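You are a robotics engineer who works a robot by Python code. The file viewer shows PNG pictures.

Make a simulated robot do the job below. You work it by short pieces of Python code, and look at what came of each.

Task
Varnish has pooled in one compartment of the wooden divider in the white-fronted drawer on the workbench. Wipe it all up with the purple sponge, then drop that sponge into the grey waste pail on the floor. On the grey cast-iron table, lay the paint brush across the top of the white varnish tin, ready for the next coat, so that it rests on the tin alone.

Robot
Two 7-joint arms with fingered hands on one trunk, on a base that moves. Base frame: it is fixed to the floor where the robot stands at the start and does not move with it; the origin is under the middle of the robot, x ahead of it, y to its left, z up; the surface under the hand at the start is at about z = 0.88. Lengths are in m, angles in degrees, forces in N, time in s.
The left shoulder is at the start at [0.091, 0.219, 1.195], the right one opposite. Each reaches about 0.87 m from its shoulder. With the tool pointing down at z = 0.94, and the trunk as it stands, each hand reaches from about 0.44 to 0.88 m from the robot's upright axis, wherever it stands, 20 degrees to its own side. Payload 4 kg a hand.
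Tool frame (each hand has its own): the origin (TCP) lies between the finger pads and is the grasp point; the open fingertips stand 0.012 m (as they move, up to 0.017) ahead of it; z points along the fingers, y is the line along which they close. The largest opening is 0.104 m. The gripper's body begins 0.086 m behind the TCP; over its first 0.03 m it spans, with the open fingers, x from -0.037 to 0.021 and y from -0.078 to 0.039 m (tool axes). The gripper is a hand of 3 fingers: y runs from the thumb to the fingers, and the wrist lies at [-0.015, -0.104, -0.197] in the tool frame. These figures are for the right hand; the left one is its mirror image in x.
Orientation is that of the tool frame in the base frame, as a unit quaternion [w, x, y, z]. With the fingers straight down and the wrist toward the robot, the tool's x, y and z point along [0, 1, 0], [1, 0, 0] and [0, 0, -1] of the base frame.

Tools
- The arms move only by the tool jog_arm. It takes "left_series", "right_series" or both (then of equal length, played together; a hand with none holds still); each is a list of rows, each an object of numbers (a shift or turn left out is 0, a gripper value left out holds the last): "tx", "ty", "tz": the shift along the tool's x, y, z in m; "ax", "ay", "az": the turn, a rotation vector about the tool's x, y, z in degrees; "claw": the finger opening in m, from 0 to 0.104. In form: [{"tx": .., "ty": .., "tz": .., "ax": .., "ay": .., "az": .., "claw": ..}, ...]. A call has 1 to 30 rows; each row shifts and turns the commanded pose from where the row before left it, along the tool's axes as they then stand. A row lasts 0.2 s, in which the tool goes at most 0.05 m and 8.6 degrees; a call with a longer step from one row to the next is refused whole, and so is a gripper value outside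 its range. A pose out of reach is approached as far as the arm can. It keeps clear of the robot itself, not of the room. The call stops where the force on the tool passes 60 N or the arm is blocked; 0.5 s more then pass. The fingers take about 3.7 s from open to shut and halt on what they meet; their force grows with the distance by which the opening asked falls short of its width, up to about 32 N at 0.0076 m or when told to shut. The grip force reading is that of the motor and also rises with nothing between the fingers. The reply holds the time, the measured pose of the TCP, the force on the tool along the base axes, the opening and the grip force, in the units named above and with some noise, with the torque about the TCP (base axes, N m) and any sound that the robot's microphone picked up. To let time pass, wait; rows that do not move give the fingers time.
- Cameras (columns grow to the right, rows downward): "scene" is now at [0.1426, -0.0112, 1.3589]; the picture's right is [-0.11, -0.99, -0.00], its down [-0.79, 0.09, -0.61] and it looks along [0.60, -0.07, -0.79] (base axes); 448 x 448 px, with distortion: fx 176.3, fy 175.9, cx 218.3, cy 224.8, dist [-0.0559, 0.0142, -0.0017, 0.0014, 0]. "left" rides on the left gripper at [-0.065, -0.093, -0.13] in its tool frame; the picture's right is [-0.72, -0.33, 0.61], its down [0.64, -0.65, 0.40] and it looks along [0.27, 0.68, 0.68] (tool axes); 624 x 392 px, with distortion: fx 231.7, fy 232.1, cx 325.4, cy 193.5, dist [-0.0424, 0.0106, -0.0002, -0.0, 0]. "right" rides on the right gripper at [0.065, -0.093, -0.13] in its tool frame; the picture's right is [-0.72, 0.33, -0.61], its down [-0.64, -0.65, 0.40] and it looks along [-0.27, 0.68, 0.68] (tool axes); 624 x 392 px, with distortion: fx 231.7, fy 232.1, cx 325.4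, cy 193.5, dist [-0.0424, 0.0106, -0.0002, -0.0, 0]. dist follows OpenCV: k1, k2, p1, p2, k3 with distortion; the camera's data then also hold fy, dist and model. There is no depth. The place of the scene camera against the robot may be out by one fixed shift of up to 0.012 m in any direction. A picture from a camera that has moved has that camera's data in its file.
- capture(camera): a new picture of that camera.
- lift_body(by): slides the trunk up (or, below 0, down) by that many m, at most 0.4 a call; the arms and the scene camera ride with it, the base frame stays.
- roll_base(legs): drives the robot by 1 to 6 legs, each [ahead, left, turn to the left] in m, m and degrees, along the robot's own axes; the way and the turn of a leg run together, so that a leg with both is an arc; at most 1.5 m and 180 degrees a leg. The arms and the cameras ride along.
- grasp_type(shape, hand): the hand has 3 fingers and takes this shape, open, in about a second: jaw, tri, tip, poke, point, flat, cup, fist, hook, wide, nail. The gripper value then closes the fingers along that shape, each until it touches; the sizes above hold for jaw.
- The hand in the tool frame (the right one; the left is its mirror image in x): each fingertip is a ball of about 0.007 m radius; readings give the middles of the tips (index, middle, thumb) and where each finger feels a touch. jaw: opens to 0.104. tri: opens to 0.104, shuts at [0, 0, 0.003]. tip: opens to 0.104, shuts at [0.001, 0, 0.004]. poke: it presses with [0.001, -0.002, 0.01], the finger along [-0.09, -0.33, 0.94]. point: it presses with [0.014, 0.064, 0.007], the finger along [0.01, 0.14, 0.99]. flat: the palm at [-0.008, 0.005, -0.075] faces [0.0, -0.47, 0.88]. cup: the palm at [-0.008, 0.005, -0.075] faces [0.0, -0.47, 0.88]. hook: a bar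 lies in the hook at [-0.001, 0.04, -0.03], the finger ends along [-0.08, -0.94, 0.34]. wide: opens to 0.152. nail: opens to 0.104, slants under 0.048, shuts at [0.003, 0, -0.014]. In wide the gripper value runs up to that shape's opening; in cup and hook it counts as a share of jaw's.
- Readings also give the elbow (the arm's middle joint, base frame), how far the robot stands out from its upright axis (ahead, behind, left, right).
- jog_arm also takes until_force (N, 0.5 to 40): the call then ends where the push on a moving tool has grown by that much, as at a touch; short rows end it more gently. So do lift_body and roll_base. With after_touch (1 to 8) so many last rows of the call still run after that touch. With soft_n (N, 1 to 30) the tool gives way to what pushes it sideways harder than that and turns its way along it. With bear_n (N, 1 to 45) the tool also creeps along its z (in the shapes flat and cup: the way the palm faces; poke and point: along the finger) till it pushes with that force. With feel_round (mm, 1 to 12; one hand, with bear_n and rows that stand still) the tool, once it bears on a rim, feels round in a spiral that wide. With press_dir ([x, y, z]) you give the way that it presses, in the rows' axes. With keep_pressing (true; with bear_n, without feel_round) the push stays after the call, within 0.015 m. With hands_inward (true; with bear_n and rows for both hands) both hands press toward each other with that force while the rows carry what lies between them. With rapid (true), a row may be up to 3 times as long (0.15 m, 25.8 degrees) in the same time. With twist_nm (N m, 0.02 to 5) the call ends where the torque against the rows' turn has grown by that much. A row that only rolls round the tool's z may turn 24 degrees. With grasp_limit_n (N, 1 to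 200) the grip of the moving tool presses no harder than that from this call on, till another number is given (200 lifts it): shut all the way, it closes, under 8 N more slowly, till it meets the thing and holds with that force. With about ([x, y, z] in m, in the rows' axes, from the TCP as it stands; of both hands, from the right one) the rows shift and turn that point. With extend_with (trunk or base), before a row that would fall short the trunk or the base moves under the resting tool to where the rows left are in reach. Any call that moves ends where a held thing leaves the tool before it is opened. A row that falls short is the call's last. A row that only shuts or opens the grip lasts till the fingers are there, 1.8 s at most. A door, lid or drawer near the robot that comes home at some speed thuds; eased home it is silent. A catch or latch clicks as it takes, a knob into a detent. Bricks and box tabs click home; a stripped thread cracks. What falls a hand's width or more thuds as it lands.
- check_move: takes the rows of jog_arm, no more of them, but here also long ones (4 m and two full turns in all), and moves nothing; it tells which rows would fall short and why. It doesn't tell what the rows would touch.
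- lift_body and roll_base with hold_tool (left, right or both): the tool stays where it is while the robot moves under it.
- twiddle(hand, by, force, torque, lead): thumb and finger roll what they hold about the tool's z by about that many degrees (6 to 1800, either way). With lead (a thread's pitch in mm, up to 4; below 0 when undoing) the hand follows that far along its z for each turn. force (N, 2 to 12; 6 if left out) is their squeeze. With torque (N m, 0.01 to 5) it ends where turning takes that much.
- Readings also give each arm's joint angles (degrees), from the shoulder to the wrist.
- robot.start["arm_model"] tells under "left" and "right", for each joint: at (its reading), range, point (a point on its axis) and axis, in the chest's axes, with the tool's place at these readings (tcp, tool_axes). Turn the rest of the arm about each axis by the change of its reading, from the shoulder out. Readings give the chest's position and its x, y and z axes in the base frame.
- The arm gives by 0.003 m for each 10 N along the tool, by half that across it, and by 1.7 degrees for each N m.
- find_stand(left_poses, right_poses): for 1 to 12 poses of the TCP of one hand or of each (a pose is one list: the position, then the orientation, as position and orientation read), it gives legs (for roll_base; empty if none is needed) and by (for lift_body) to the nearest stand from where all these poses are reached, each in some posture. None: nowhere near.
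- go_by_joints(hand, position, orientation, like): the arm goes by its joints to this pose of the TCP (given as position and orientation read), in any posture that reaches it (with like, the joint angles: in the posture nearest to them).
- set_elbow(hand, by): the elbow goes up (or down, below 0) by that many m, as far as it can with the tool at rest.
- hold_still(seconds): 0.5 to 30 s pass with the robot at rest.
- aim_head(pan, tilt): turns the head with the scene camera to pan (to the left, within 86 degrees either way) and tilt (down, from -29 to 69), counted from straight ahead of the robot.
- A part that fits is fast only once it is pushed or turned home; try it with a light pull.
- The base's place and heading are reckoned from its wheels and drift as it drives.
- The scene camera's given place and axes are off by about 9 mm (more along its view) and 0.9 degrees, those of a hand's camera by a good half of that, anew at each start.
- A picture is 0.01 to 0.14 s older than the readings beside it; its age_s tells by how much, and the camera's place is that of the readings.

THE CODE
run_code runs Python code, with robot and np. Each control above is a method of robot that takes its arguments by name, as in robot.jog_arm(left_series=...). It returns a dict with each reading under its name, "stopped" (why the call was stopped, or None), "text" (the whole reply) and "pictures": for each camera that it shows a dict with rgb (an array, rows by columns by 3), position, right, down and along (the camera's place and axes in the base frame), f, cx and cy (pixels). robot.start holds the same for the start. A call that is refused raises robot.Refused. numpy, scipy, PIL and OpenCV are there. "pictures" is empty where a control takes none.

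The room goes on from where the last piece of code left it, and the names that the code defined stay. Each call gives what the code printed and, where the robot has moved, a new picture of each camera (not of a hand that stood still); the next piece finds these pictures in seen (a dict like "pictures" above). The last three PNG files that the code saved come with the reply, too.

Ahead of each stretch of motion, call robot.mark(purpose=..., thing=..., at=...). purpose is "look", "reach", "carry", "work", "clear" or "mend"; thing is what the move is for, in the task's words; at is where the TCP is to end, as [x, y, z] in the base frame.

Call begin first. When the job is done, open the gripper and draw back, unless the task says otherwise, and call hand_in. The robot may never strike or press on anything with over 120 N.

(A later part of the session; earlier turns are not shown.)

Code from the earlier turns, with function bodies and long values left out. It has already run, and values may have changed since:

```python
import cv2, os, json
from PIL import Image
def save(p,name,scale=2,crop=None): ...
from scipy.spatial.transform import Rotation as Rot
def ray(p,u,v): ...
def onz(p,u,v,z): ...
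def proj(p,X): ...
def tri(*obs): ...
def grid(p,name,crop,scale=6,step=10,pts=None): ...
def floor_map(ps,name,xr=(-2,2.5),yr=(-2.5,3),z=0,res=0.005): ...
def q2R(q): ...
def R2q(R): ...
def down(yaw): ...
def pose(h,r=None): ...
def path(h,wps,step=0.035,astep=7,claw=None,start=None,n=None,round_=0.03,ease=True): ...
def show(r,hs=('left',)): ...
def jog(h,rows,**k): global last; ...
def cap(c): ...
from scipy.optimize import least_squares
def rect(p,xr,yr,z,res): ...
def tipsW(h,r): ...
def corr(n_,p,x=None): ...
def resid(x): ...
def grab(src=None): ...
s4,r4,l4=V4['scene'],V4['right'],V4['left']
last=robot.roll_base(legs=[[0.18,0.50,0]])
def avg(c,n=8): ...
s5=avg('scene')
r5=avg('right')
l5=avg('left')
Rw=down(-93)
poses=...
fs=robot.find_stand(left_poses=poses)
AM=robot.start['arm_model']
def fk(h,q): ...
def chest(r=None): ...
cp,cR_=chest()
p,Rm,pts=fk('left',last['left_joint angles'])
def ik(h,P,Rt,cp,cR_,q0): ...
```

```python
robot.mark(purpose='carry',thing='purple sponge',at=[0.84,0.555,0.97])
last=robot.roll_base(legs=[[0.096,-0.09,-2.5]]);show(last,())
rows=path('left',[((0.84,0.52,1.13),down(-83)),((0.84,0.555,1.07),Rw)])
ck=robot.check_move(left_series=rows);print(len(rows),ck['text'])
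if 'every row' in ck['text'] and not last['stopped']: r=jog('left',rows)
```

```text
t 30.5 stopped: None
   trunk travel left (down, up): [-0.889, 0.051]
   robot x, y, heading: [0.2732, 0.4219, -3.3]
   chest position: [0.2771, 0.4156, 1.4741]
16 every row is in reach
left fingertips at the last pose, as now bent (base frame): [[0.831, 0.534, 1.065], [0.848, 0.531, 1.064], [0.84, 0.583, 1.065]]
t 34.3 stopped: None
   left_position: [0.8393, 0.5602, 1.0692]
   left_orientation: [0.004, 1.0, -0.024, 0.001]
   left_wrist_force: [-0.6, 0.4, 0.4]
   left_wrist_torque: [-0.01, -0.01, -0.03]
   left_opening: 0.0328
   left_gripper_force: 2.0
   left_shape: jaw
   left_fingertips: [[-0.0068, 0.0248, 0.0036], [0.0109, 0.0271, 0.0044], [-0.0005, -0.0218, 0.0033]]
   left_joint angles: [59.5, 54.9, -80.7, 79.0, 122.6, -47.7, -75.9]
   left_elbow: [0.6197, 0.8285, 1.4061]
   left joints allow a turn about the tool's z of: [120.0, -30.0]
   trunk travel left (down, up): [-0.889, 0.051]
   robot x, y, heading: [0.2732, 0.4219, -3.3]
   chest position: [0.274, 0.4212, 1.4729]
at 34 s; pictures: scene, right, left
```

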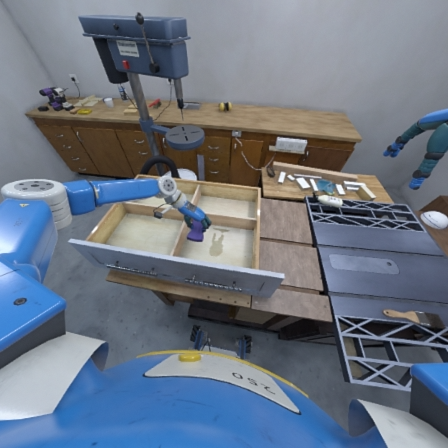

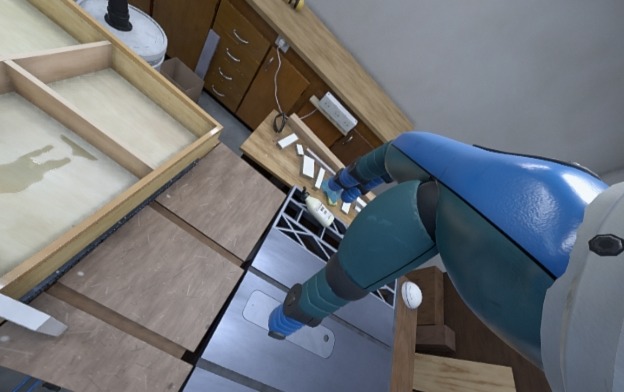

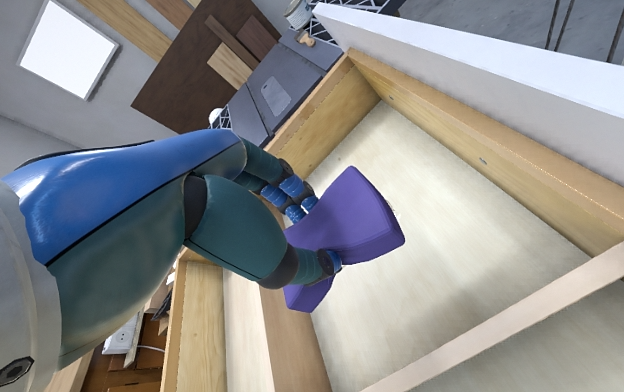

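```python
s6,r6,l6=avg('scene'),avg('right',4),avg('left',4)
_=floor_map([s6,r6,l6],'c.png',xr=(0.62,1.1),yr=(0.2,0.75),z=0.911,res=0.001)
grid(s6,'a.png',(130,160,290,300),8)
grid(r6,'b.png',(90,0,260,130),7)
```

```text
at 34 s; pictures: c.png, a.png, b.png
```

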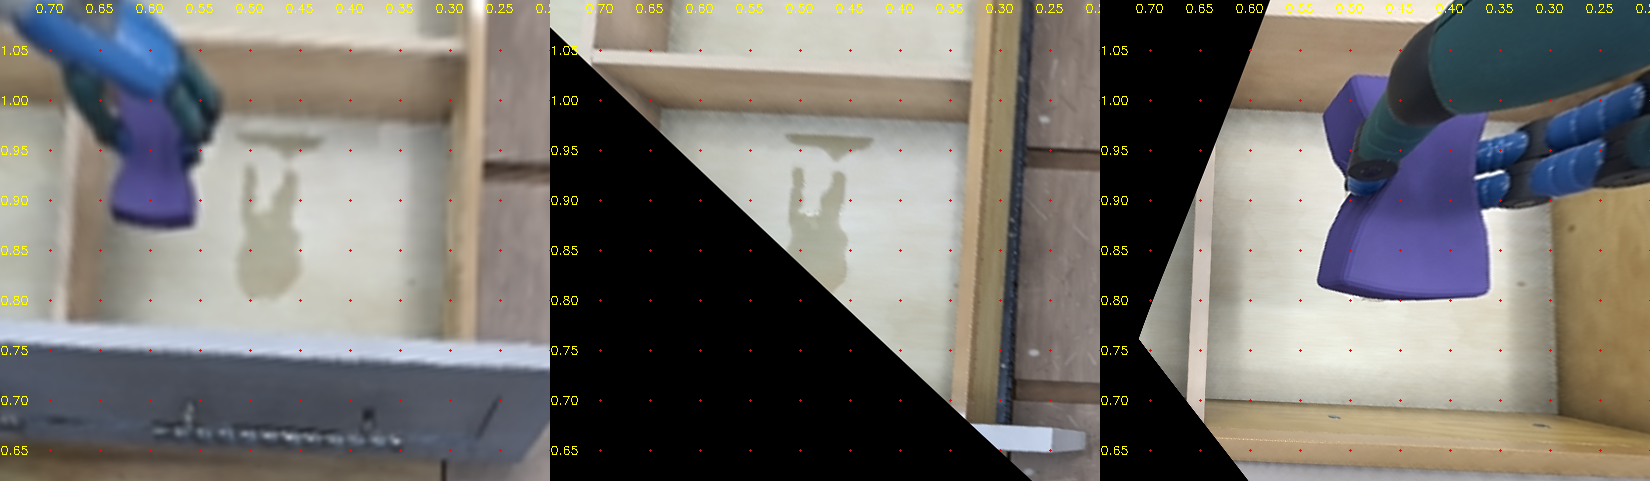

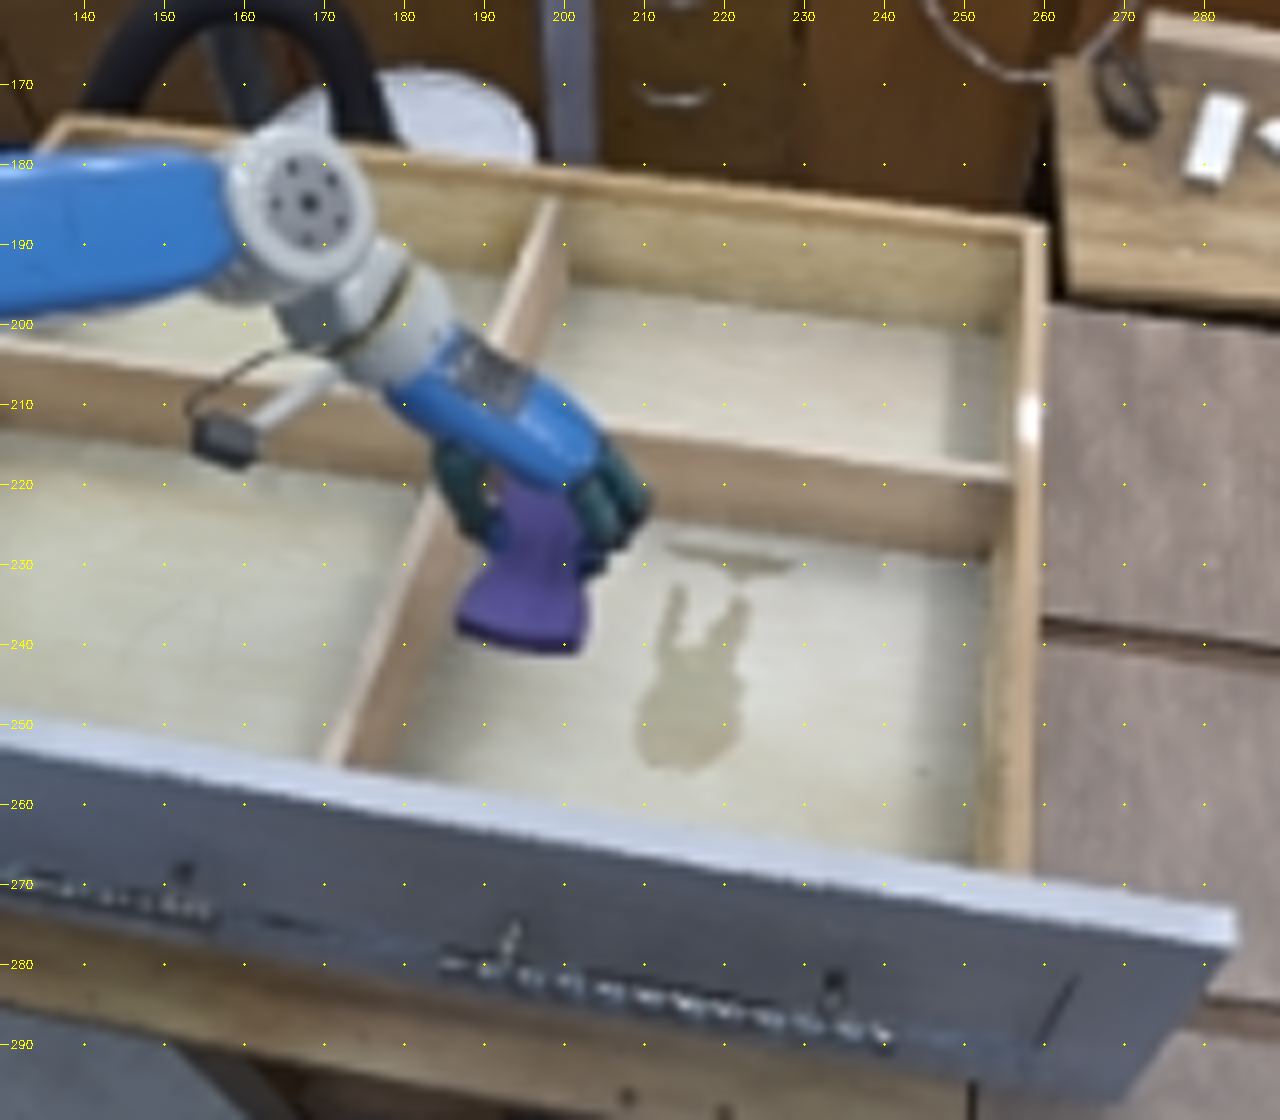

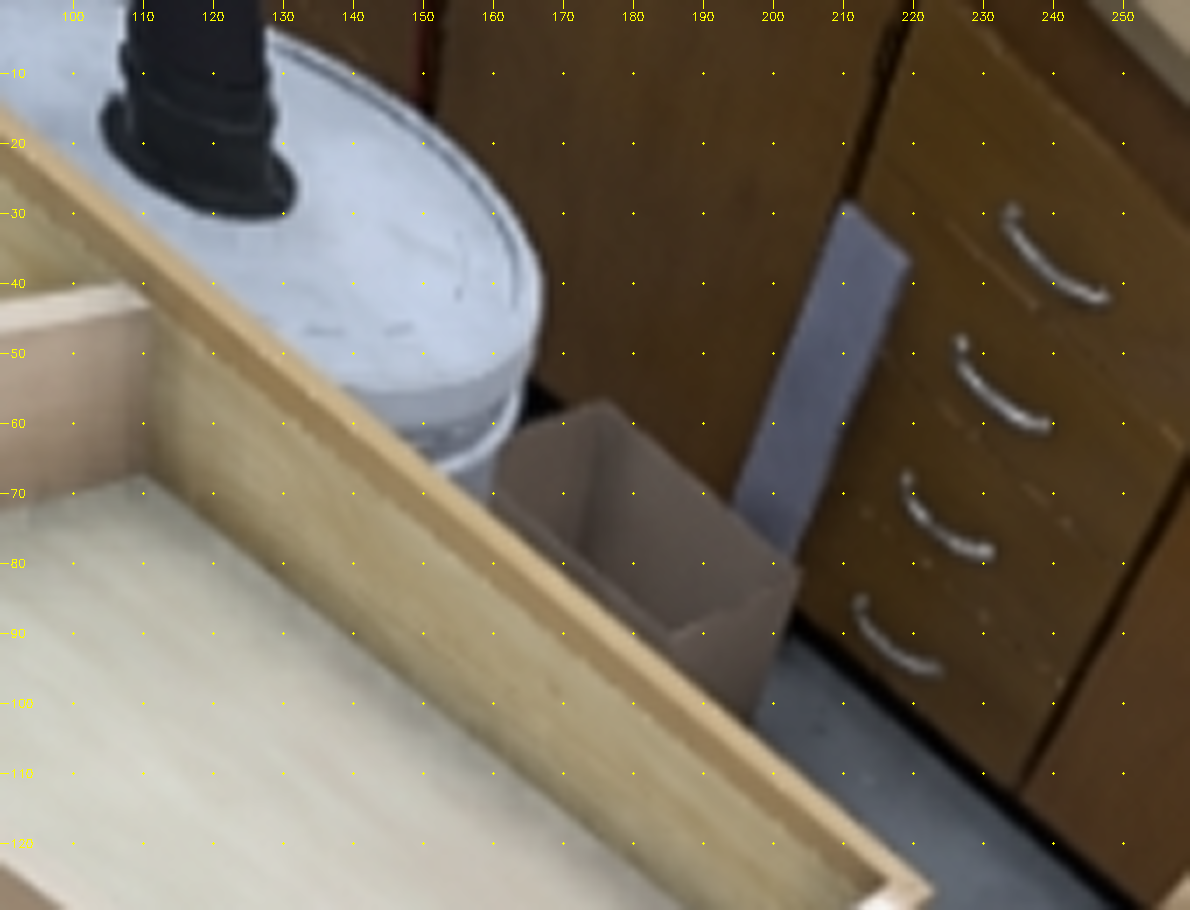

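```python
robot.mark(purpose='carry',thing='purple sponge',at=[0.838,0.555,0.935])
last=robot.lift_body(by=-0.11);print(last['stopped'],last['left_position'],last['left_wrist_force'])
Rw2=Rot.from_euler('y',2.5,degrees=True)*Rw
rows=path('left',[((0.838,0.555,0.944),Rw2),((0.838,0.555,0.924),Rw2)],step=0.003,astep=1,ease=False,round_=0.002)
r=jog('left',rows,until_force=2.5)
```

```text
None [0.8397, 0.5608, 0.9603] [0.0, -0.3, 0.1]
t 38.8 stopped: stopped in row 10 (left hand): the force on the tool changed by as much as was asked; the commanded pose now lies on the row's line, as far along as the tool got
   left_position: [0.8375, 0.5552, 0.9384]
   left_orientation: [0.001, 0.999, -0.027, -0.023]
   left_wrist_force: [0.3, -0.3, 1.6]
   left_wrist_torque: [0.02, -0.02, 0.05]
   left_opening: 0.0322
   left_gripper_force: 5.6
   left_shape: jaw
   left_fingertips: [[-0.0057, 0.0254, 0.0035], [0.0109, 0.0283, 0.0042], [-0.0006, -0.0213, 0.0028]]
   left_joint angles: [58.3, 50.8, -80.7, 73.5, 123.3, -49.9, -77.3]
   left_elbow: [0.6237, 0.8137, 1.2841]
   left joints allow a turn about the tool's z of: [110.0, -30.0]
   trunk travel left (down, up): [-0.78, 0.16]
   robot x, y, heading: [0.2732, 0.4219, -3.3]
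   chest position: [0.2744, 0.4214, 1.3643]
   stopped in row 10 (left hand): the force on the tool changed by as much as was asked; the commanded pose now lies on the row's line, as far along as the tool got
at 39 s; pictures: scene, right, left
```

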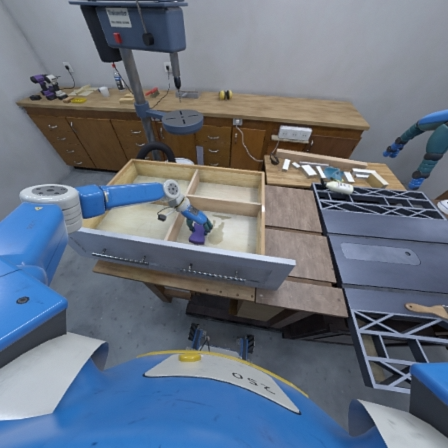

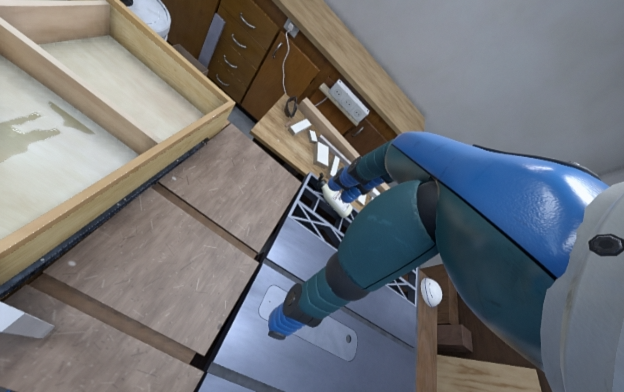

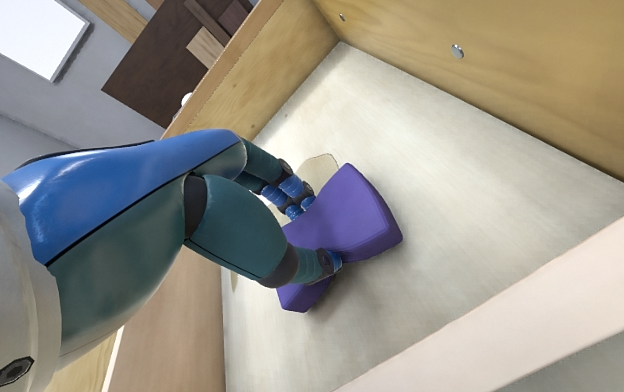

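```python
robot.mark(purpose='work',thing='varnish in the compartment',at=[0.831,0.415,0.936])
rows=[{'ty':0.004}]+[{'ty':0.008}]*16+[{'ty':0.004}]
r=jog('left',rows,bear_n=3)
s7,r7,l7=avg('scene'),avg('right',4),avg('left',4)
_=floor_map([s7,r7,l7],'c.png',xr=(0.62,1.1),yr=(0.2,0.75),z=0.912,res=0.001)
```

```text
t 42.9 stopped: None
   left_position: [0.8317, 0.4181, 0.9343]
   left_orientation: [-0.001, 0.999, -0.026, -0.022]
   left_wrist_force: [-0.5, 1.1, 2.5]
   left_wrist_torque: [-0.02, -0.02, 0.02]
   left_opening: 0.0335
   left_gripper_force: 3.9
   left_shape: jaw
   left_fingertips: [[-0.0056, 0.0254, 0.0043], [0.011, 0.0266, 0.0036], [0.0004, -0.0246, 0.0046]]
   left_joint angles: [62.9, 36.1, -82.9, 71.2, 114.3, -44.1, -61.5]
   left_elbow: [0.6579, 0.7394, 1.2625]
   left joints allow a turn about the tool's z of: [50.0, -20.0]
   trunk travel left (down, up): [-0.78, 0.16]
   robot x, y, heading: [0.2732, 0.4219, -3.3]
   chest position: [0.2744, 0.4211, 1.3643]
at 43 s; pictures: scene, left, c.png
```

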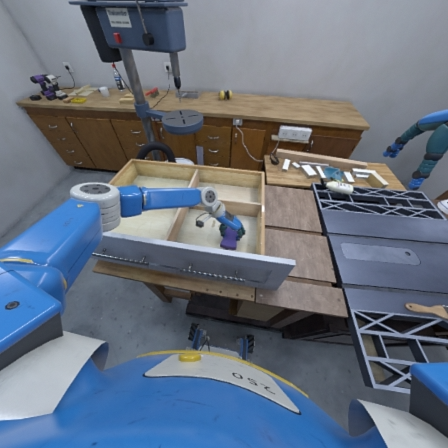

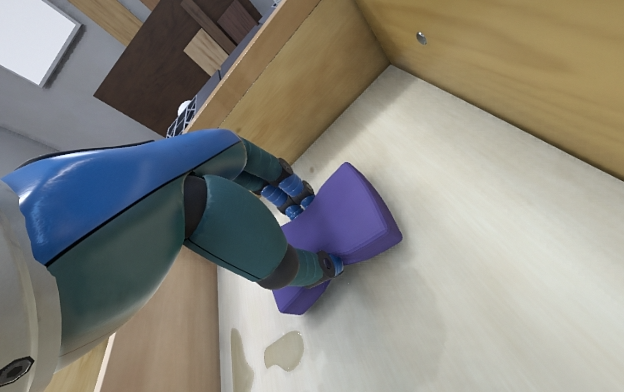

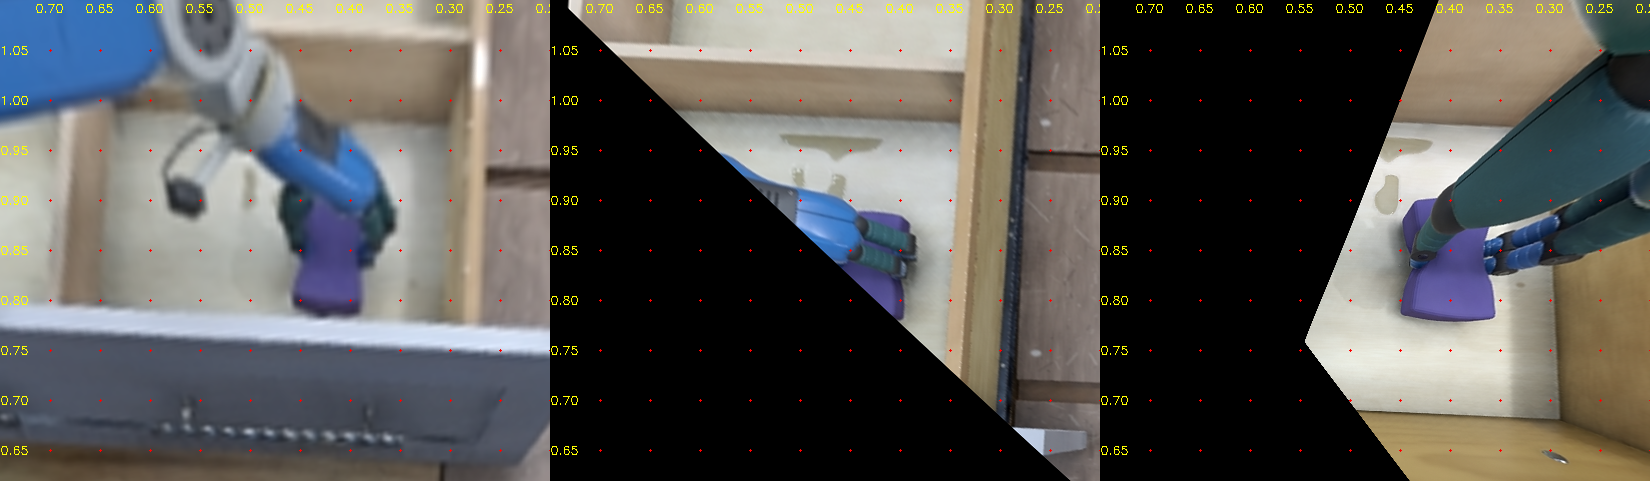

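```python
def strokes(pts,step=0.008,rad=0.008):
    P=np.r_[[[0,0]],np.array(pts,float)];T=np.r_[0,np.cumsum(np.linalg.norm(np.diff(P,axis=0),axis=1))]
    N=int(np.ceil(T[-1]/step));out=[];pp=P[0]
    for t in np.linspace(0,T[-1],N+1)[1:]:
        hw=min(rad,t,T[-1]-t);tt=np.linspace(t-hw,t+hw,9);p=np.array([np.interp(tt,T,P[:,k]).mean() for k in range(2)])
        out.append({'tx':float(p[0]-pp[0]),'ty':float(p[1]-pp[1])});pp=p
    return out
grid(l7,'a.png',(200,100,520,392),4)
rows=strokes([(0.087,0.022),(0.087,-0.135)],step=0.0085)
ck=robot.check_move(left_series=rows);print(len(rows),ck['text'])
if 'every row' in ck['text']:
    robot.mark(purpose='work',thing='varnish in the compartment',at=[0.926,0.548,0.931])
    r=jog('left',rows,bear_n=3.5)
    s8,r8,l8=avg('scene'),avg('right',4),avg('left',4)
    _=floor_map([s8,r8,l8],'c.png',xr=(0.62,1.1),yr=(0.2,0.75),z=0.912,res=0.001)
```

```text
30 every row is in reach
left fingertips at the last pose, as now bent (base frame): [[0.917, 0.522, 0.925], [0.934, 0.52, 0.924], [0.926, 0.571, 0.925]]
t 49.5 stopped: None
   left_position: [0.9247, 0.5468, 0.9267]
   left_orientation: [0.002, 0.999, -0.027, -0.022]
   left_wrist_force: [-0.6, -1.3, 2.2]
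   left_wrist_torque: [-0.06, 0.0, 0.02]
   left_opening: 0.0338
   left_gripper_force: 4.8
   left_shape: jaw
   left_fingertips: [[-0.0056, 0.0254, 0.0043], [0.0111, 0.0283, 0.0038], [0.0007, -0.02, 0.0025]]
   left_joint angles: [60.3, 28.4, -66.7, 30.6, 118.8, -68.1, -92.6]
   left_elbow: [0.659, 0.7021, 1.2458]
   left joints allow a turn about the tool's z of: [0.0, -40.0]
   trunk travel left (down, up): [-0.78, 0.16]
   robot x, y, heading: [0.2732, 0.4219, -3.3]
   chest position: [0.2744, 0.4209, 1.3642]
at 49 s; pictures: scene, left, a.png, c.png
```

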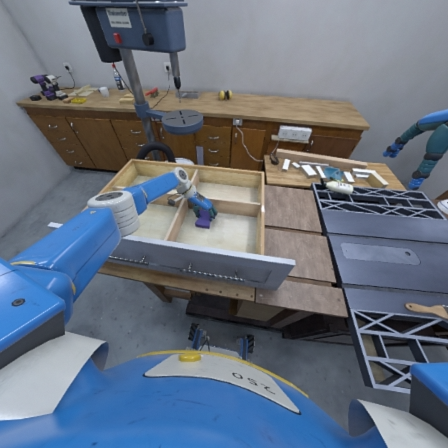

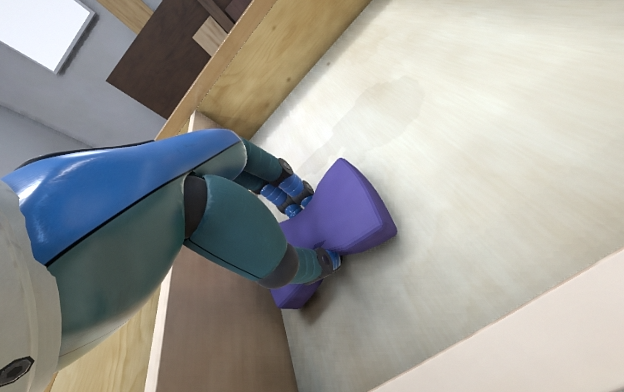

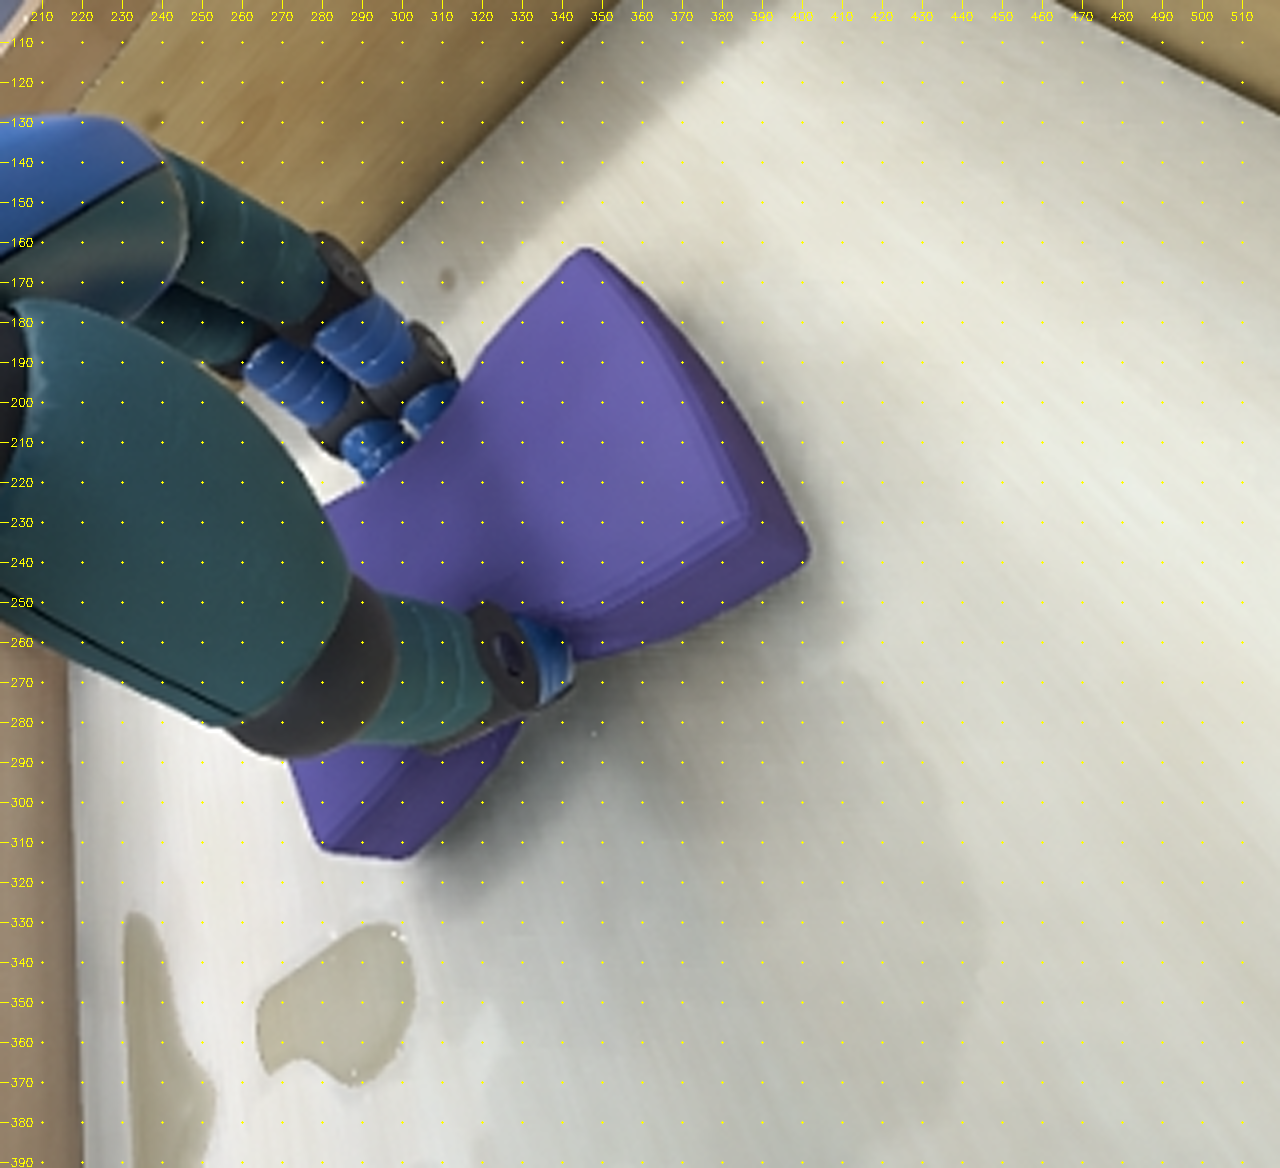

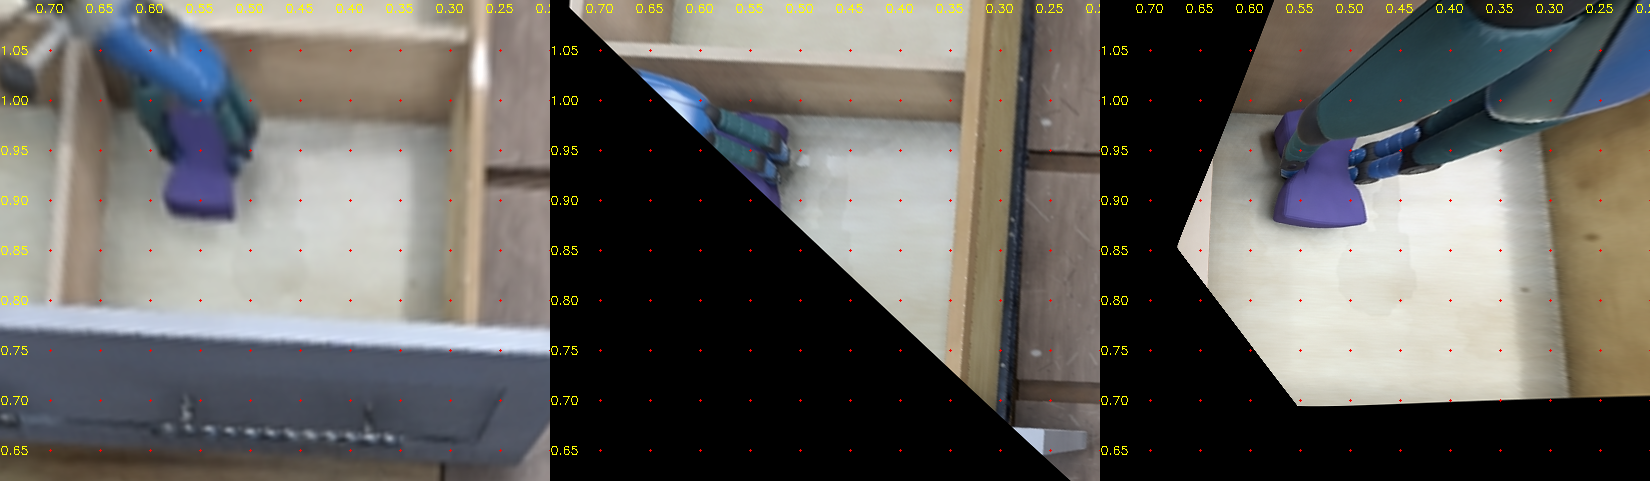

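```python
def enh(p,name,z=0.913,xr=(0.76,1.0),yr=(0.36,0.62),res=0.0004,gain=6):
    im=rect(p,xr,yr,z,res).astype(np.float32)
    m=((im.min(2)>110)).astype(np.float32)[...,None]
    bg=cv2.GaussianBlur(im*m,(0,0),60)/np.maximum(cv2.GaussianBlur(m,(0,0),60)[...,None],1e-3)
    out=np.clip(128+(im-bg)*gain,0,255).astype(np.uint8)
    if name: Image.fromarray(out).save(name)
    return out
robot.mark(purpose='work',thing='varnish in the compartment',at=[0.836,0.56,0.934])
rows=strokes([(0.001,0.155),(-0.092,0.150),(-0.092,-0.02)],step=0.014,rad=0.012)
ck=robot.check_move(left_series=rows);print(len(rows),ck['text'])
if 'every row' in ck['text']:
    r=jog('left',rows,bear_n=3.5)
    s9,r9,l9=avg('scene'),avg('right',4),avg('left',4)
    _=floor_map([s9,r9,l9],'c.png',xr=(0.62,1.1),yr=(0.2,0.75),z=0.912,res=0.001)
    Image.fromarray(np.concatenate([np.concatenate([enh(p,None) for p in ps],1) for ps in ((s8,r8),(s9,r9))],0)).save('a.png')
```

```text
30 every row is in reach
left fingertips at the last pose, as now bent (base frame): [[0.826, 0.546, 0.924], [0.843, 0.543, 0.924], [0.835, 0.592, 0.925]]
t 55.9 stopped: None
   left_position: [0.8332, 0.5709, 0.9293]
   left_orientation: [0.003, 0.999, -0.028, -0.022]
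   left_wrist_force: [-0.3, -2.2, 3.8]
   left_wrist_torque: [-0.02, -0.01, 0.03]
   left_opening: 0.0337
   left_gripper_force: 2.9
   left_shape: jaw
   left_fingertips: [[-0.0067, 0.0274, 0.0039], [0.0111, 0.0283, 0.0038], [-0.0006, -0.0208, 0.0034]]
   left_touch: [-, -, [-0.003, -0.0238, 0.0124]]
   left_joint angles: [46.5, 49.0, -61.9, 72.9, 108.8, -58.8, -74.8]
   left_elbow: [0.5952, 0.8253, 1.2383]
   left joints allow a turn about the tool's z of: [110.0, -40.0]
   trunk travel left (down, up): [-0.78, 0.16]
   robot x, y, heading: [0.2732, 0.4219, -3.3]
   chest position: [0.2739, 0.4214, 1.3643]
at 56 s; pictures: scene, left, c.png, a.png
```

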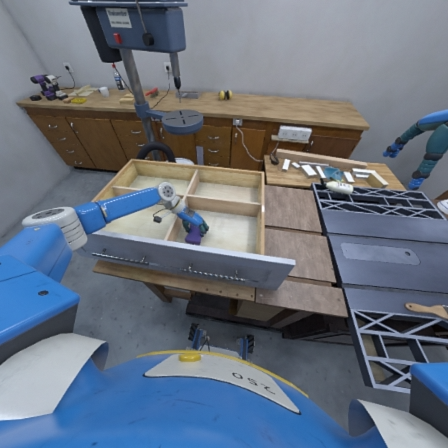

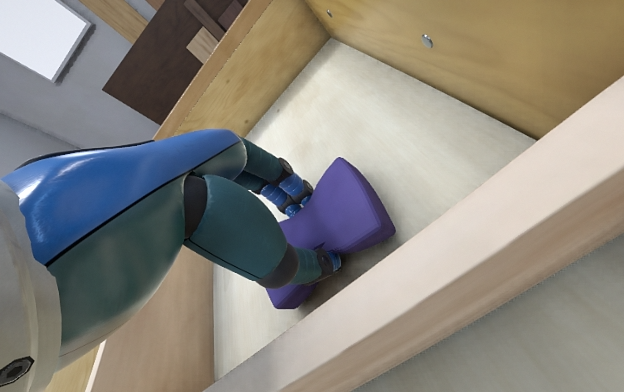

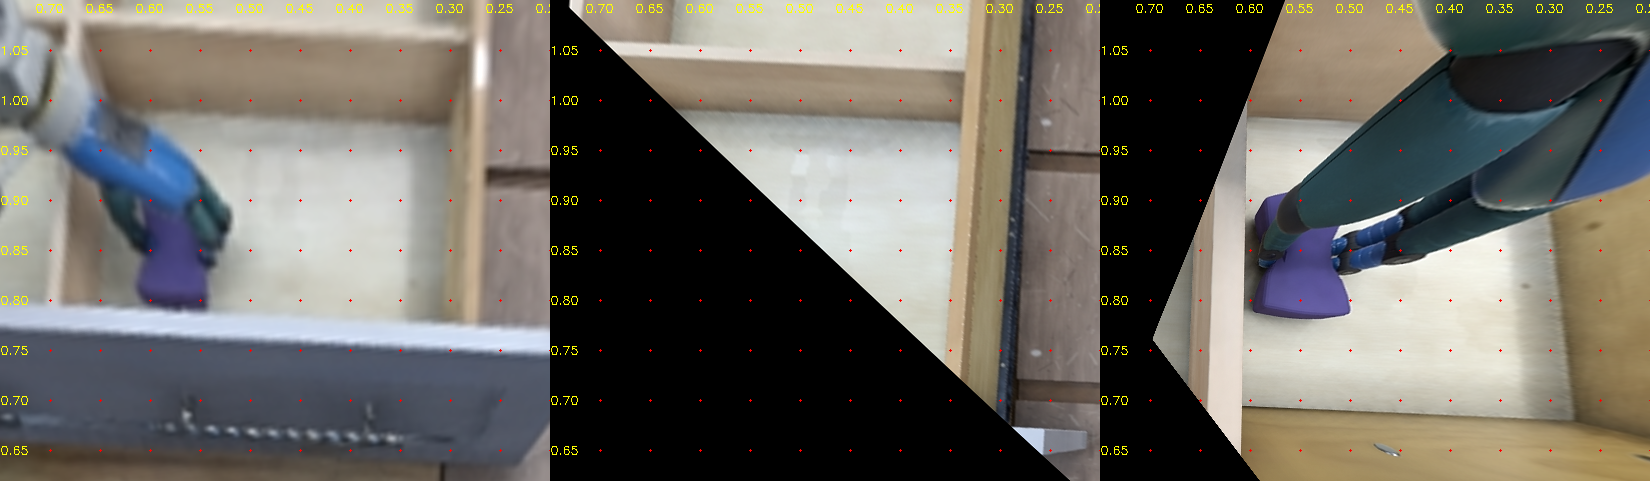

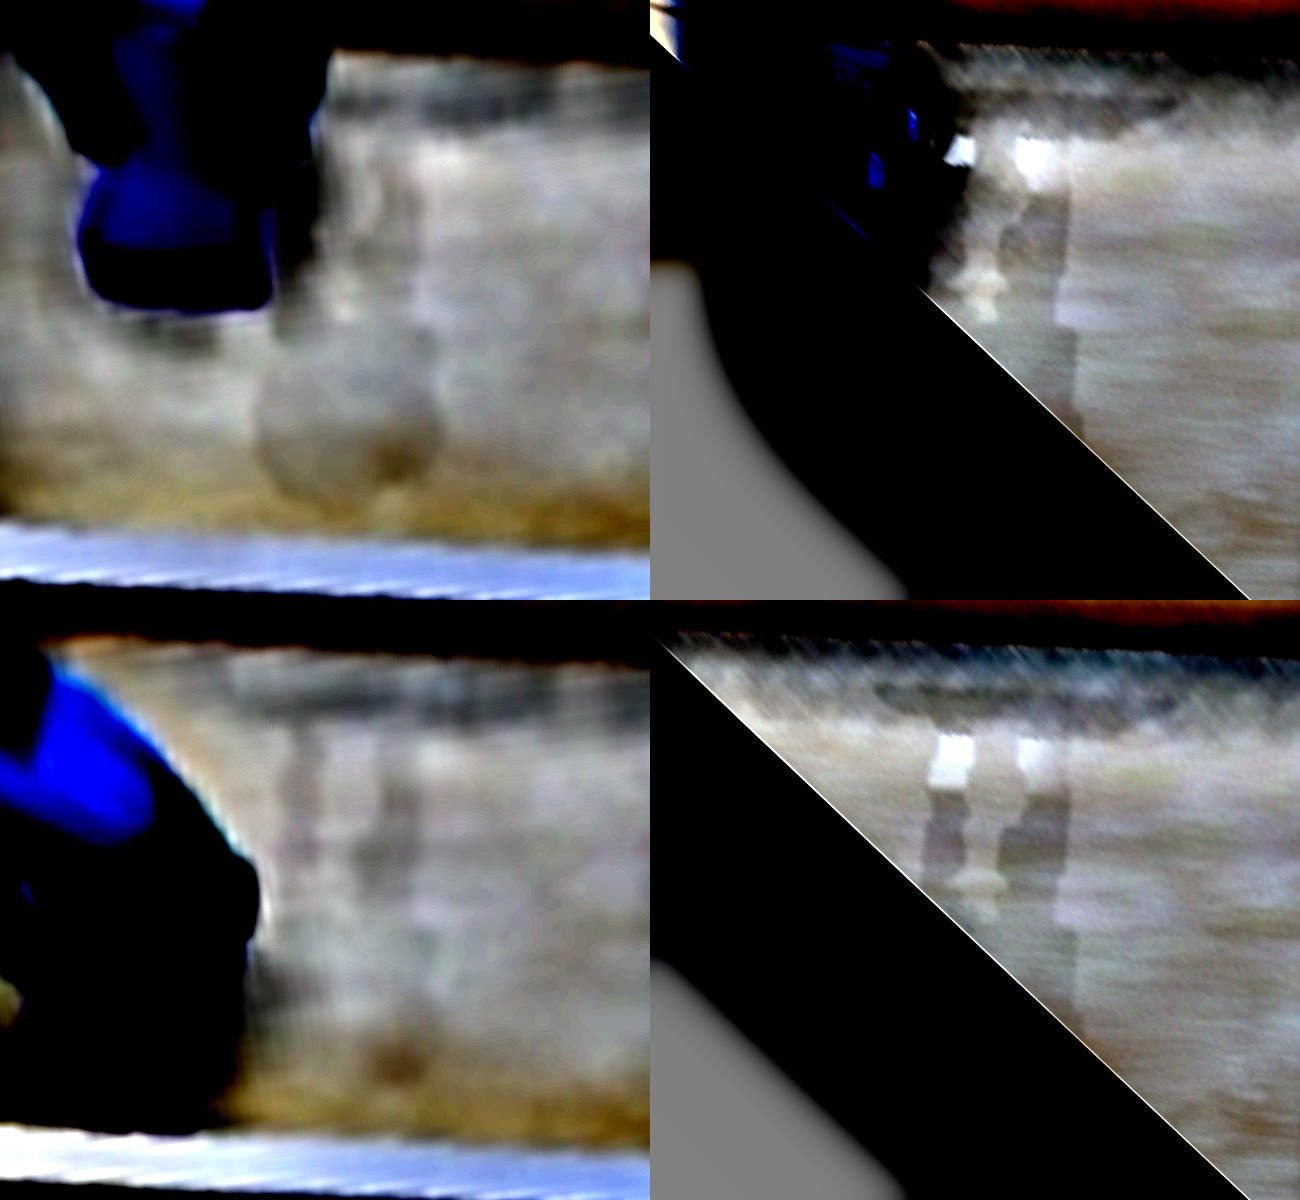

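```python
last=robot.hold_still(seconds=8);show(last)
s10,r10=avg('scene'),avg('right',6)
Image.fromarray(np.concatenate([np.concatenate([enh(p,None) for p in ps],1) for ps in ((s9,r9),(s10,r10))],0)).save('a.png')
```

```text
t 63.9 stopped: None
   left_position: [0.8333, 0.5709, 0.9293]
   left_orientation: [0.002, 0.999, -0.026, -0.022]
   left_wrist_force: [0.6, -1.7, 4.2]
   left_mean force: [0.25, -2.02, 4.33]
   left_wrist_torque: [0.01, 0.01, 0.01]
   left_opening: 0.0337
   left_gripper_force: 3.1
   left_shape: jaw
   left_fingertips: [[-0.0067, 0.0274, 0.0039], [0.0111, 0.0283, 0.0038], [-0.0006, -0.0208, 0.0034]]
   left_touch: [-, -, [-0.0035, -0.0242, 0.0115]]
   left_joint angles: [46.6, 49.0, -61.9, 72.9, 108.8, -58.8, -74.7]
   left_elbow: [0.5952, 0.8253, 1.2383]
   trunk travel left (down, up): [-0.78, 0.16]
   robot x, y, heading: [0.2732, 0.4219, -3.3]
   chest position: [0.274, 0.4211, 1.3643]
at 64 s; pictures: scene, a.png
```

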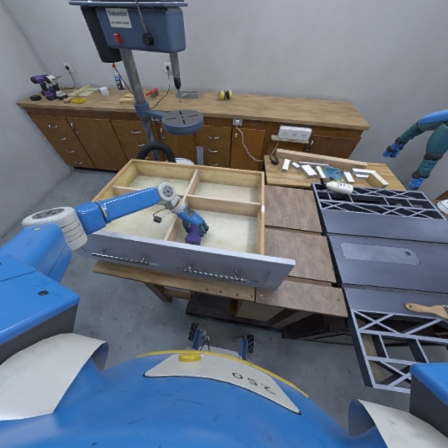

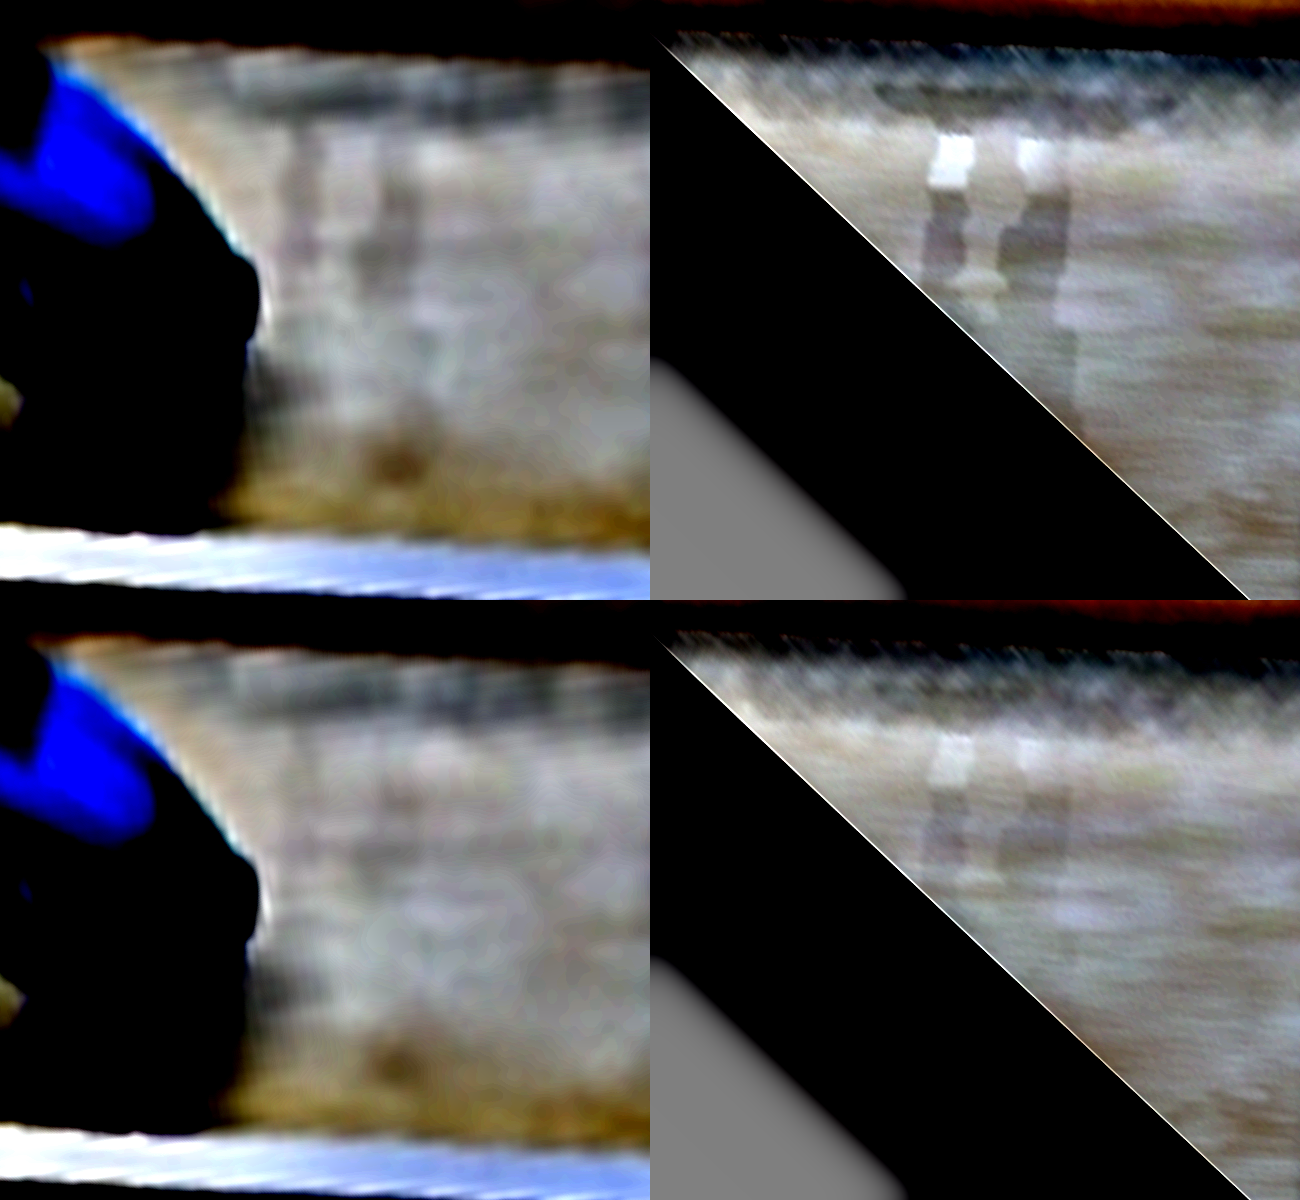

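```python
robot.mark(purpose='carry',thing='purple sponge',at=[0.79,0.58,1.16])
rows=path('left',[((0.833,0.562,1.05),Rw),((0.79,0.58,1.16),down(-55))],step=0.03)
ck=robot.check_move(left_series=rows);print(len(rows),ck['text'])
if 'every row' in ck['text']:
    r=jog('left',rows)
    s11,r11,l11=avg('scene'),avg('right',4),avg('left',4)
    _=floor_map([s11,r11,l11],'c.png',xr=(0.62,1.1),yr=(0.2,0.75),z=0.912,res=0.001)
    Image.fromarray(np.concatenate([enh(p,None,xr=(0.68,1.0),yr=(0.3,0.66),res=0.0006) for p in (l8,l11,s11)],1)).save('a.png')
    grid(s11,'b.png',(60,140,310,300),5)
```

```text
11 every row is in reach
left fingertips at the last pose, as now bent (base frame): [[0.801, 0.556, 1.155], [0.815, 0.564, 1.155], [0.778, 0.598, 1.156]]
t 67.4 stopped: None
   left_position: [0.7901, 0.5807, 1.1599]
   left_orientation: [0.0, 0.954, 0.3, 0.0]
   left_wrist_force: [0.0, -0.6, 0.5]
   left_wrist_torque: [0.01, 0.01, -0.01]
   left_opening: 0.033
   left_gripper_force: 0.6
   left_shape: jaw
   left_fingertips: [[-0.0055, 0.0272, 0.0052], [0.0111, 0.0283, 0.0038], [-0.0001, -0.0236, 0.0038]]
   left_joint angles: [57.1, 81.5, -57.7, 120.2, 90.0, -47.9, -0.6]
   left_elbow: [0.5274, 0.9192, 1.3871]
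   left joints allow a turn about the tool's z of: [180.0, -150.0]
   trunk travel left (down, up): [-0.78, 0.16]
   robot x, y, heading: [0.2732, 0.4219, -3.3]
   chest position: [0.2742, 0.4213, 1.3655]
at 67 s; pictures: scene, left, c.png, a.png, b.png
```

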